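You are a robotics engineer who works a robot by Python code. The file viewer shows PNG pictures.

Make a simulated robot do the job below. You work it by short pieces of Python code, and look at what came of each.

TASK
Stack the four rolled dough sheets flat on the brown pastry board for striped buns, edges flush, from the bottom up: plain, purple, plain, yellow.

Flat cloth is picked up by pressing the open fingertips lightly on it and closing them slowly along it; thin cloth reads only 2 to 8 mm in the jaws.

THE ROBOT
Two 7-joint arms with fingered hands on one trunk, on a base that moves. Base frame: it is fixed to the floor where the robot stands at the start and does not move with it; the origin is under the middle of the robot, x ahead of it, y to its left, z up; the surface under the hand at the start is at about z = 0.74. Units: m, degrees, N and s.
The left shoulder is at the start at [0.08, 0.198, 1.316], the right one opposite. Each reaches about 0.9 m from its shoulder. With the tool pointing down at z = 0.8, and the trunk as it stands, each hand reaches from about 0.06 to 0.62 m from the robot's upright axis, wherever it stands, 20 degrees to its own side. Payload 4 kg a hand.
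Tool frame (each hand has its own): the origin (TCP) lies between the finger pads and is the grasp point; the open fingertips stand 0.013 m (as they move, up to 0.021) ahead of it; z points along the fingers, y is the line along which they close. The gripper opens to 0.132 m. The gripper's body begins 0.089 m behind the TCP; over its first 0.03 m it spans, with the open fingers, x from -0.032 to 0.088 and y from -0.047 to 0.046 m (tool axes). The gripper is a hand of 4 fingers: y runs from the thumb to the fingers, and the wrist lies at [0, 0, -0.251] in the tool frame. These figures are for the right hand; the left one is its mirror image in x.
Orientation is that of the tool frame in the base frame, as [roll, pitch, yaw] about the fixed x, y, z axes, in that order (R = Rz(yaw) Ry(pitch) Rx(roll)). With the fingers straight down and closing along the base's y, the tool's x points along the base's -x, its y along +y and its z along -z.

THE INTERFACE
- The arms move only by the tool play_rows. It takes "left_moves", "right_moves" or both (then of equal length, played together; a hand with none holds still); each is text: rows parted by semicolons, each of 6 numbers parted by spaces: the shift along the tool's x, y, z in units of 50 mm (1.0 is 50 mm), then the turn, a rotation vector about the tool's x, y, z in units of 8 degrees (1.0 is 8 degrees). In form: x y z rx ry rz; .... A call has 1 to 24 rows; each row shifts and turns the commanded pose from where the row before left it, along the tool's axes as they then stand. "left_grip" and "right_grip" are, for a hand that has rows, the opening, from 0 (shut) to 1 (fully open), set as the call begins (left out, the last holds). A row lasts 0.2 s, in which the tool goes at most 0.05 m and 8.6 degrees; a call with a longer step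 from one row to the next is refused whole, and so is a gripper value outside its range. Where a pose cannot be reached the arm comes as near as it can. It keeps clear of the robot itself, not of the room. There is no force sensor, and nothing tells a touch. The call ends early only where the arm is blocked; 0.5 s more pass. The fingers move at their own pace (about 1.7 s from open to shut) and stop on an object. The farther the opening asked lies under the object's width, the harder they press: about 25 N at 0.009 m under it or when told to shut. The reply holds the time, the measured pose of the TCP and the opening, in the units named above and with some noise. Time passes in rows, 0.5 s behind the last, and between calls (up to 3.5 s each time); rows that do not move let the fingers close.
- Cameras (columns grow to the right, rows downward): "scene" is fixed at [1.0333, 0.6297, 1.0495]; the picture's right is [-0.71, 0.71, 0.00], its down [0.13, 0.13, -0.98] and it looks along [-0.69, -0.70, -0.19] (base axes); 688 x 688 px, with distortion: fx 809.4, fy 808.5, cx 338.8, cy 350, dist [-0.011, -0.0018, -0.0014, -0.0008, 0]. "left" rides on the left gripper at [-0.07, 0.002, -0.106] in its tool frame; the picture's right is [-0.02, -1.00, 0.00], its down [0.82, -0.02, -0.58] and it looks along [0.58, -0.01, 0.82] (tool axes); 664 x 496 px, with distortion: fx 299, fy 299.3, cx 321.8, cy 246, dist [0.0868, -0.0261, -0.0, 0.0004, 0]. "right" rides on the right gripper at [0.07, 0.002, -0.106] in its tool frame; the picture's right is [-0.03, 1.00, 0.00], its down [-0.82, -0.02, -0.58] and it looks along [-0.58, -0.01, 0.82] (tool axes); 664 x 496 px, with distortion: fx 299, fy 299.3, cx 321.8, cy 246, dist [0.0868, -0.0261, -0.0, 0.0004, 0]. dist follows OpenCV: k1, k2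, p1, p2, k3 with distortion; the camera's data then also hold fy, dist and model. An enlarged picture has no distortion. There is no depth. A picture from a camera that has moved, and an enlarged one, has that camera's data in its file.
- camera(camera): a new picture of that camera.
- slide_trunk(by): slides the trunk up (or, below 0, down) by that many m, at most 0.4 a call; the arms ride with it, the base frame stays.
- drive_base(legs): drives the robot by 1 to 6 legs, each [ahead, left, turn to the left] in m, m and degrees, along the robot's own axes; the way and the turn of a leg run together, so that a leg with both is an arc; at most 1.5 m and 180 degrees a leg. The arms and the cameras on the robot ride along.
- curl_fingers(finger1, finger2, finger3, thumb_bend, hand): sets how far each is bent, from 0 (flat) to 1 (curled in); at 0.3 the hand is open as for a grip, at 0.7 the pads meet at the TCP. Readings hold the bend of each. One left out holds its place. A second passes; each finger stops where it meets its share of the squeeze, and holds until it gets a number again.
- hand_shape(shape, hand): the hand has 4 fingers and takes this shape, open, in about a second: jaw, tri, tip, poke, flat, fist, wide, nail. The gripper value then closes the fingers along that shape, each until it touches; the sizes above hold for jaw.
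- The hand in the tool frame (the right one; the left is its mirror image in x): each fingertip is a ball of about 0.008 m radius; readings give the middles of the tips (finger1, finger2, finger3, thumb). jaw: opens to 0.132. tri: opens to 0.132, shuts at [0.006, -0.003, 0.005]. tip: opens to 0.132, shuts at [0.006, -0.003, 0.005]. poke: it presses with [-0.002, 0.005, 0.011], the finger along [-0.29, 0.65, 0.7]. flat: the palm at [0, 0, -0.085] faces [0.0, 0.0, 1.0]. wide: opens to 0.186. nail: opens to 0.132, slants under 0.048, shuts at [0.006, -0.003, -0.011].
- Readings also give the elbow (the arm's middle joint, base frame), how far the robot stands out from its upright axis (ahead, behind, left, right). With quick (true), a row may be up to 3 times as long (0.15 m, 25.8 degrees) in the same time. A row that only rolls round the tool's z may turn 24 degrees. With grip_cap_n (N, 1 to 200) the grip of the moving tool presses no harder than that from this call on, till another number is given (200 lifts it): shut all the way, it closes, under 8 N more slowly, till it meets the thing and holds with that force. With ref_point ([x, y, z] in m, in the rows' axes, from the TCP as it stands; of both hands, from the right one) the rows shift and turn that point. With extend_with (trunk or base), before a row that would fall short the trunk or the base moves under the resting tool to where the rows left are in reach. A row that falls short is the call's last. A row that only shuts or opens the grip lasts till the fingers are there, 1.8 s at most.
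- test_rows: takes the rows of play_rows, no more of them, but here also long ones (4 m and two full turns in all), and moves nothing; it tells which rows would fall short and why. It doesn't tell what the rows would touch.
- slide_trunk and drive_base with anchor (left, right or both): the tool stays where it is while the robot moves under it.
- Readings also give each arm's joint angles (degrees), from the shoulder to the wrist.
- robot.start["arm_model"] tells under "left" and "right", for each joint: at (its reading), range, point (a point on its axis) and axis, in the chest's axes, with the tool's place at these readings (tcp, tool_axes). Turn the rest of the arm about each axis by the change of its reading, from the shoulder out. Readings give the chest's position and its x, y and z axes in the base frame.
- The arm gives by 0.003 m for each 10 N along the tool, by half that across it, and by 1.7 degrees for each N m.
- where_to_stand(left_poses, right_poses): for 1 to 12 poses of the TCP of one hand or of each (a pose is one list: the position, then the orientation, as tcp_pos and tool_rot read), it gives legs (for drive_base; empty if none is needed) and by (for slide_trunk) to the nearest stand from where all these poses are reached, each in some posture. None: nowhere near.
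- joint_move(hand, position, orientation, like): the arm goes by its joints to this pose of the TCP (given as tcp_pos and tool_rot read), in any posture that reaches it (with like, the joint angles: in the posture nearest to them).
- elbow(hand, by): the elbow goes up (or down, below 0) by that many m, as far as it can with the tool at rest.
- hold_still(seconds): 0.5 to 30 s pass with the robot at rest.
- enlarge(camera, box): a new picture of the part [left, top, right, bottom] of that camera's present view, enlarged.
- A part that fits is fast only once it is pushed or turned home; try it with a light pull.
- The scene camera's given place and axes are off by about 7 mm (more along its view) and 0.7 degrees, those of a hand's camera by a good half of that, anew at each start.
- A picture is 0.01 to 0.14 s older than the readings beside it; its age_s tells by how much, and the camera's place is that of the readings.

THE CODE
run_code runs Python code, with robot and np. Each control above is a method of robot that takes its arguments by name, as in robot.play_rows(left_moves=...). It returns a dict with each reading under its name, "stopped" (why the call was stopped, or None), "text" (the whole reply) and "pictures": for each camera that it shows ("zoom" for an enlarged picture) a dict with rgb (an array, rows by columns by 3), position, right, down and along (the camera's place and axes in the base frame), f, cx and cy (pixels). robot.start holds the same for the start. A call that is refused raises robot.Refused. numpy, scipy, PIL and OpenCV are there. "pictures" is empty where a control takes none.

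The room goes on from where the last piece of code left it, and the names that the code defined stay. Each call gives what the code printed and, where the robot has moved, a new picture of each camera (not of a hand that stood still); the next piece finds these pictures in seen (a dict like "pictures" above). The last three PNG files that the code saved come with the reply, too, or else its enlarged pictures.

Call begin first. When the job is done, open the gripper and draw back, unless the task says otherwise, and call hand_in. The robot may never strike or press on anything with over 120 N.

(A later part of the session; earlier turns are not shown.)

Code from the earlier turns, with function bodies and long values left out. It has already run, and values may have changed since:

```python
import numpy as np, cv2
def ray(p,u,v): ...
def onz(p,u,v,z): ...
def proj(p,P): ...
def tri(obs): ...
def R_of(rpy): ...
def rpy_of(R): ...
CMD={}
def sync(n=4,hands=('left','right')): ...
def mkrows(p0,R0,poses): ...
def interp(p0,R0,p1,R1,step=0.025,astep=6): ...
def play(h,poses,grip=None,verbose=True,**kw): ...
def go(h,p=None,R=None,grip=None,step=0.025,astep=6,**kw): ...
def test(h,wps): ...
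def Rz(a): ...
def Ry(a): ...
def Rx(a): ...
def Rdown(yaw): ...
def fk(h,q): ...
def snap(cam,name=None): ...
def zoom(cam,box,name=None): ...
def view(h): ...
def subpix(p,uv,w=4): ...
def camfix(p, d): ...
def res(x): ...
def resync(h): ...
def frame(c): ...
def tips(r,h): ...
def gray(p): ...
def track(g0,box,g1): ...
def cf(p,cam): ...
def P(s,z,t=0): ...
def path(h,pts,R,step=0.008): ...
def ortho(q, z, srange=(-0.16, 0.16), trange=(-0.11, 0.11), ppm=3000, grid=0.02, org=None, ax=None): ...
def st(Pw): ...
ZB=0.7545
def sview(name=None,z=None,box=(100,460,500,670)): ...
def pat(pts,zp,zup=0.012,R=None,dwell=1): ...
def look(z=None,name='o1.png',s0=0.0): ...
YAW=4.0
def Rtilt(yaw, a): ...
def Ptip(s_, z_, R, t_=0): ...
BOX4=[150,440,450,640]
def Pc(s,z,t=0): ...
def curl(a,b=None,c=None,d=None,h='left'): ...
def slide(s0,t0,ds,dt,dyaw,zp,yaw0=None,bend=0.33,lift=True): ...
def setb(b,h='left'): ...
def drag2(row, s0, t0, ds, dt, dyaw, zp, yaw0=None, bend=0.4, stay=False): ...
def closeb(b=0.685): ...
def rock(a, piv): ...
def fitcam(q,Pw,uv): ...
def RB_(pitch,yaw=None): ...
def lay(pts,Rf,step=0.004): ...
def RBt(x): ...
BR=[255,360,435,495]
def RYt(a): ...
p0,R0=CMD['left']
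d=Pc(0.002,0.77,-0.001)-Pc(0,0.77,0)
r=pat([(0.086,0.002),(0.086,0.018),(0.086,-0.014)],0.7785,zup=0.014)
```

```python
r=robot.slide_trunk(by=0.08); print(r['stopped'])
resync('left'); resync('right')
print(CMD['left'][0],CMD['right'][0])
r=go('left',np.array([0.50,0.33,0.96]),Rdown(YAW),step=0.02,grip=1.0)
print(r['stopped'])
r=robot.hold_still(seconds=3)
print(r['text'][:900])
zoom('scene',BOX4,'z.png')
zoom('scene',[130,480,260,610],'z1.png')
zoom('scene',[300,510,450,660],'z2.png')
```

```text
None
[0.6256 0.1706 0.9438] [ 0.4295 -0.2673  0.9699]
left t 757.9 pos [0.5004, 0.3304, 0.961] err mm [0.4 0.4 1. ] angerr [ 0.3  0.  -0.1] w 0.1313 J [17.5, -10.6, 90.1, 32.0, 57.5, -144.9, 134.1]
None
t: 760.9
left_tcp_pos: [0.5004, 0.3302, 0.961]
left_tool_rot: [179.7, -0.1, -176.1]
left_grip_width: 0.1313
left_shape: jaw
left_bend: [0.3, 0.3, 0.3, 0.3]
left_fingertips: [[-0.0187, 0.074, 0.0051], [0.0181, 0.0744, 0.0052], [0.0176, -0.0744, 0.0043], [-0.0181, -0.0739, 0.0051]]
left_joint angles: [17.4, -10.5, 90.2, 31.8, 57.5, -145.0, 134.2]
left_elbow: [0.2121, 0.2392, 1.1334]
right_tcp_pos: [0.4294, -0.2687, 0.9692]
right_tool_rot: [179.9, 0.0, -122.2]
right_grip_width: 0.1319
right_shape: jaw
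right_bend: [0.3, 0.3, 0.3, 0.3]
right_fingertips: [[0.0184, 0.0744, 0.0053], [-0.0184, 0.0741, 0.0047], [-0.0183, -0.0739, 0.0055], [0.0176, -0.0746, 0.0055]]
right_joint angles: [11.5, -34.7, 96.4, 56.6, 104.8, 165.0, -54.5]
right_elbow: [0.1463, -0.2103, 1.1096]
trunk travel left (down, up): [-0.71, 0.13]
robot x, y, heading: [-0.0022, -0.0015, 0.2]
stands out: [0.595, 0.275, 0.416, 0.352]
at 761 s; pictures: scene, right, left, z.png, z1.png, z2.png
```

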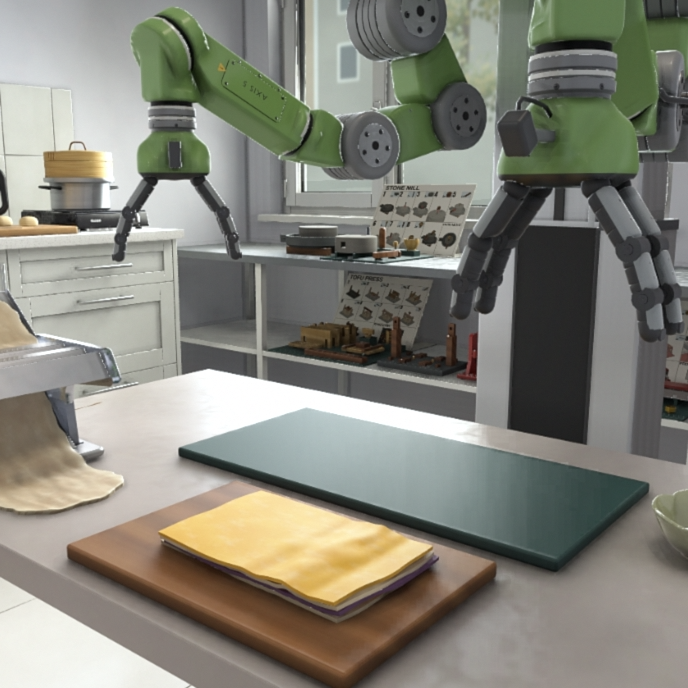

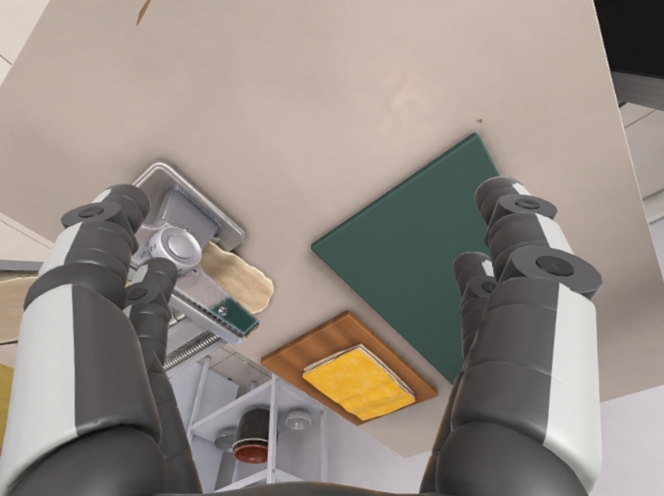

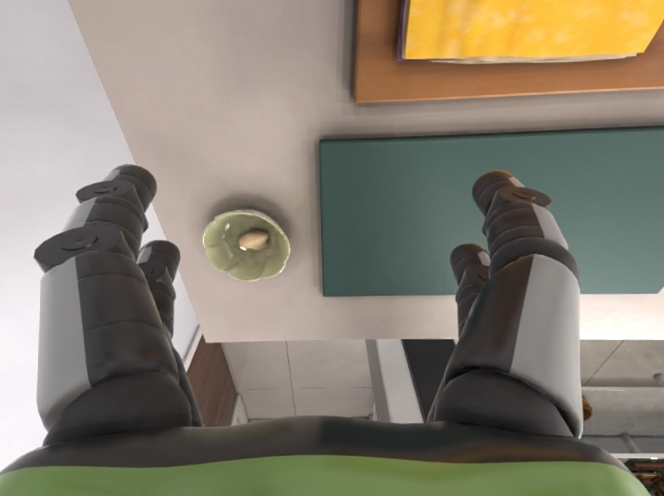

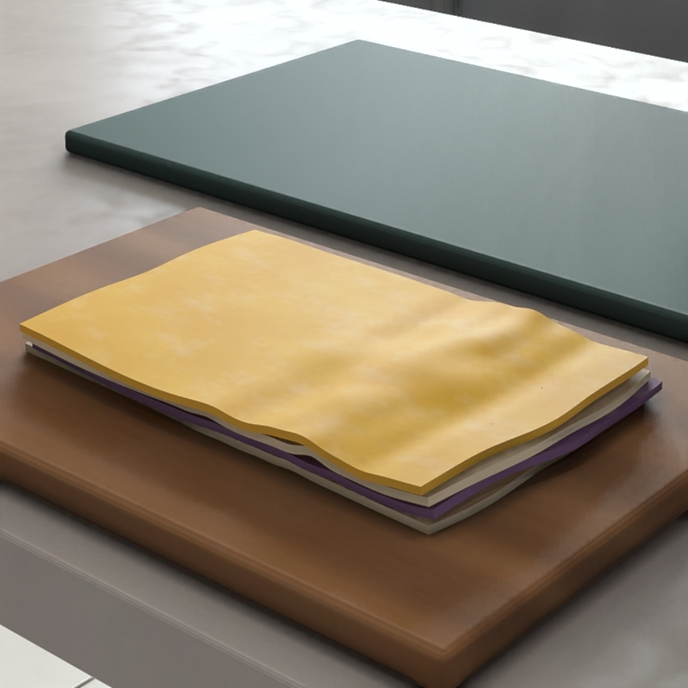

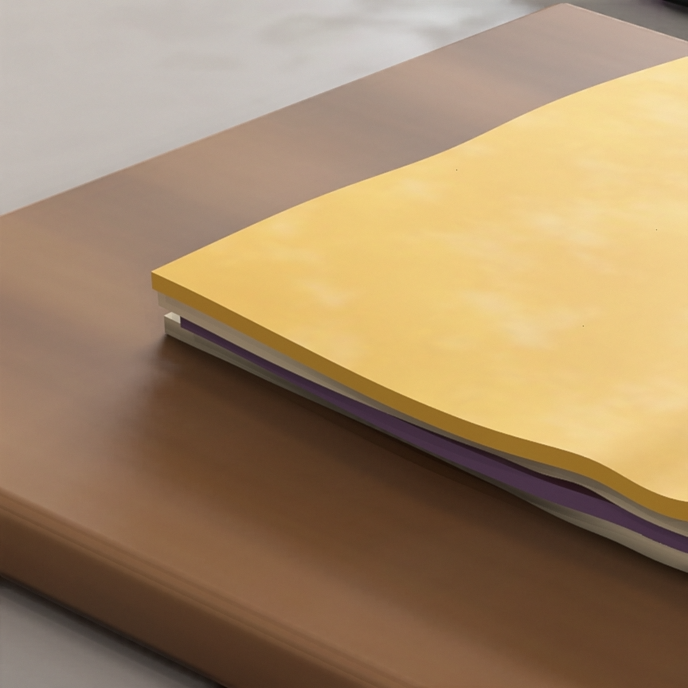

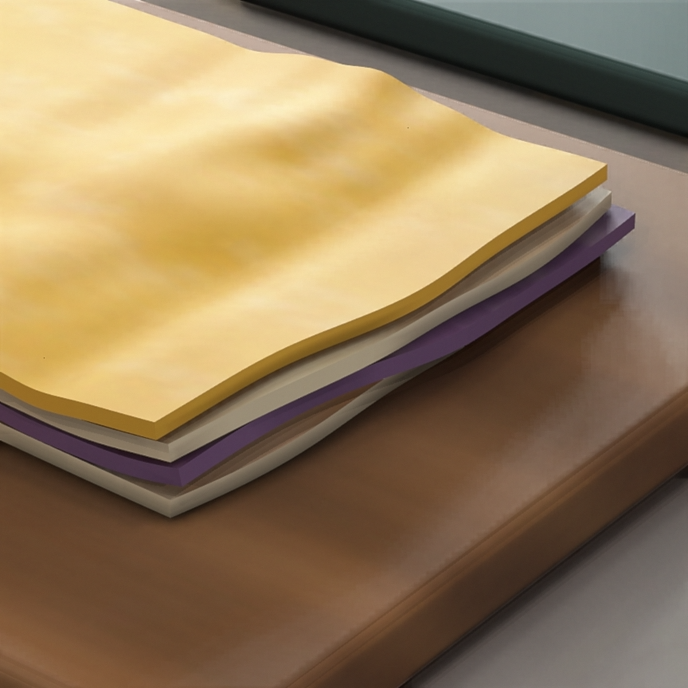

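Request:
hand_in()

```text
Handed in.
```

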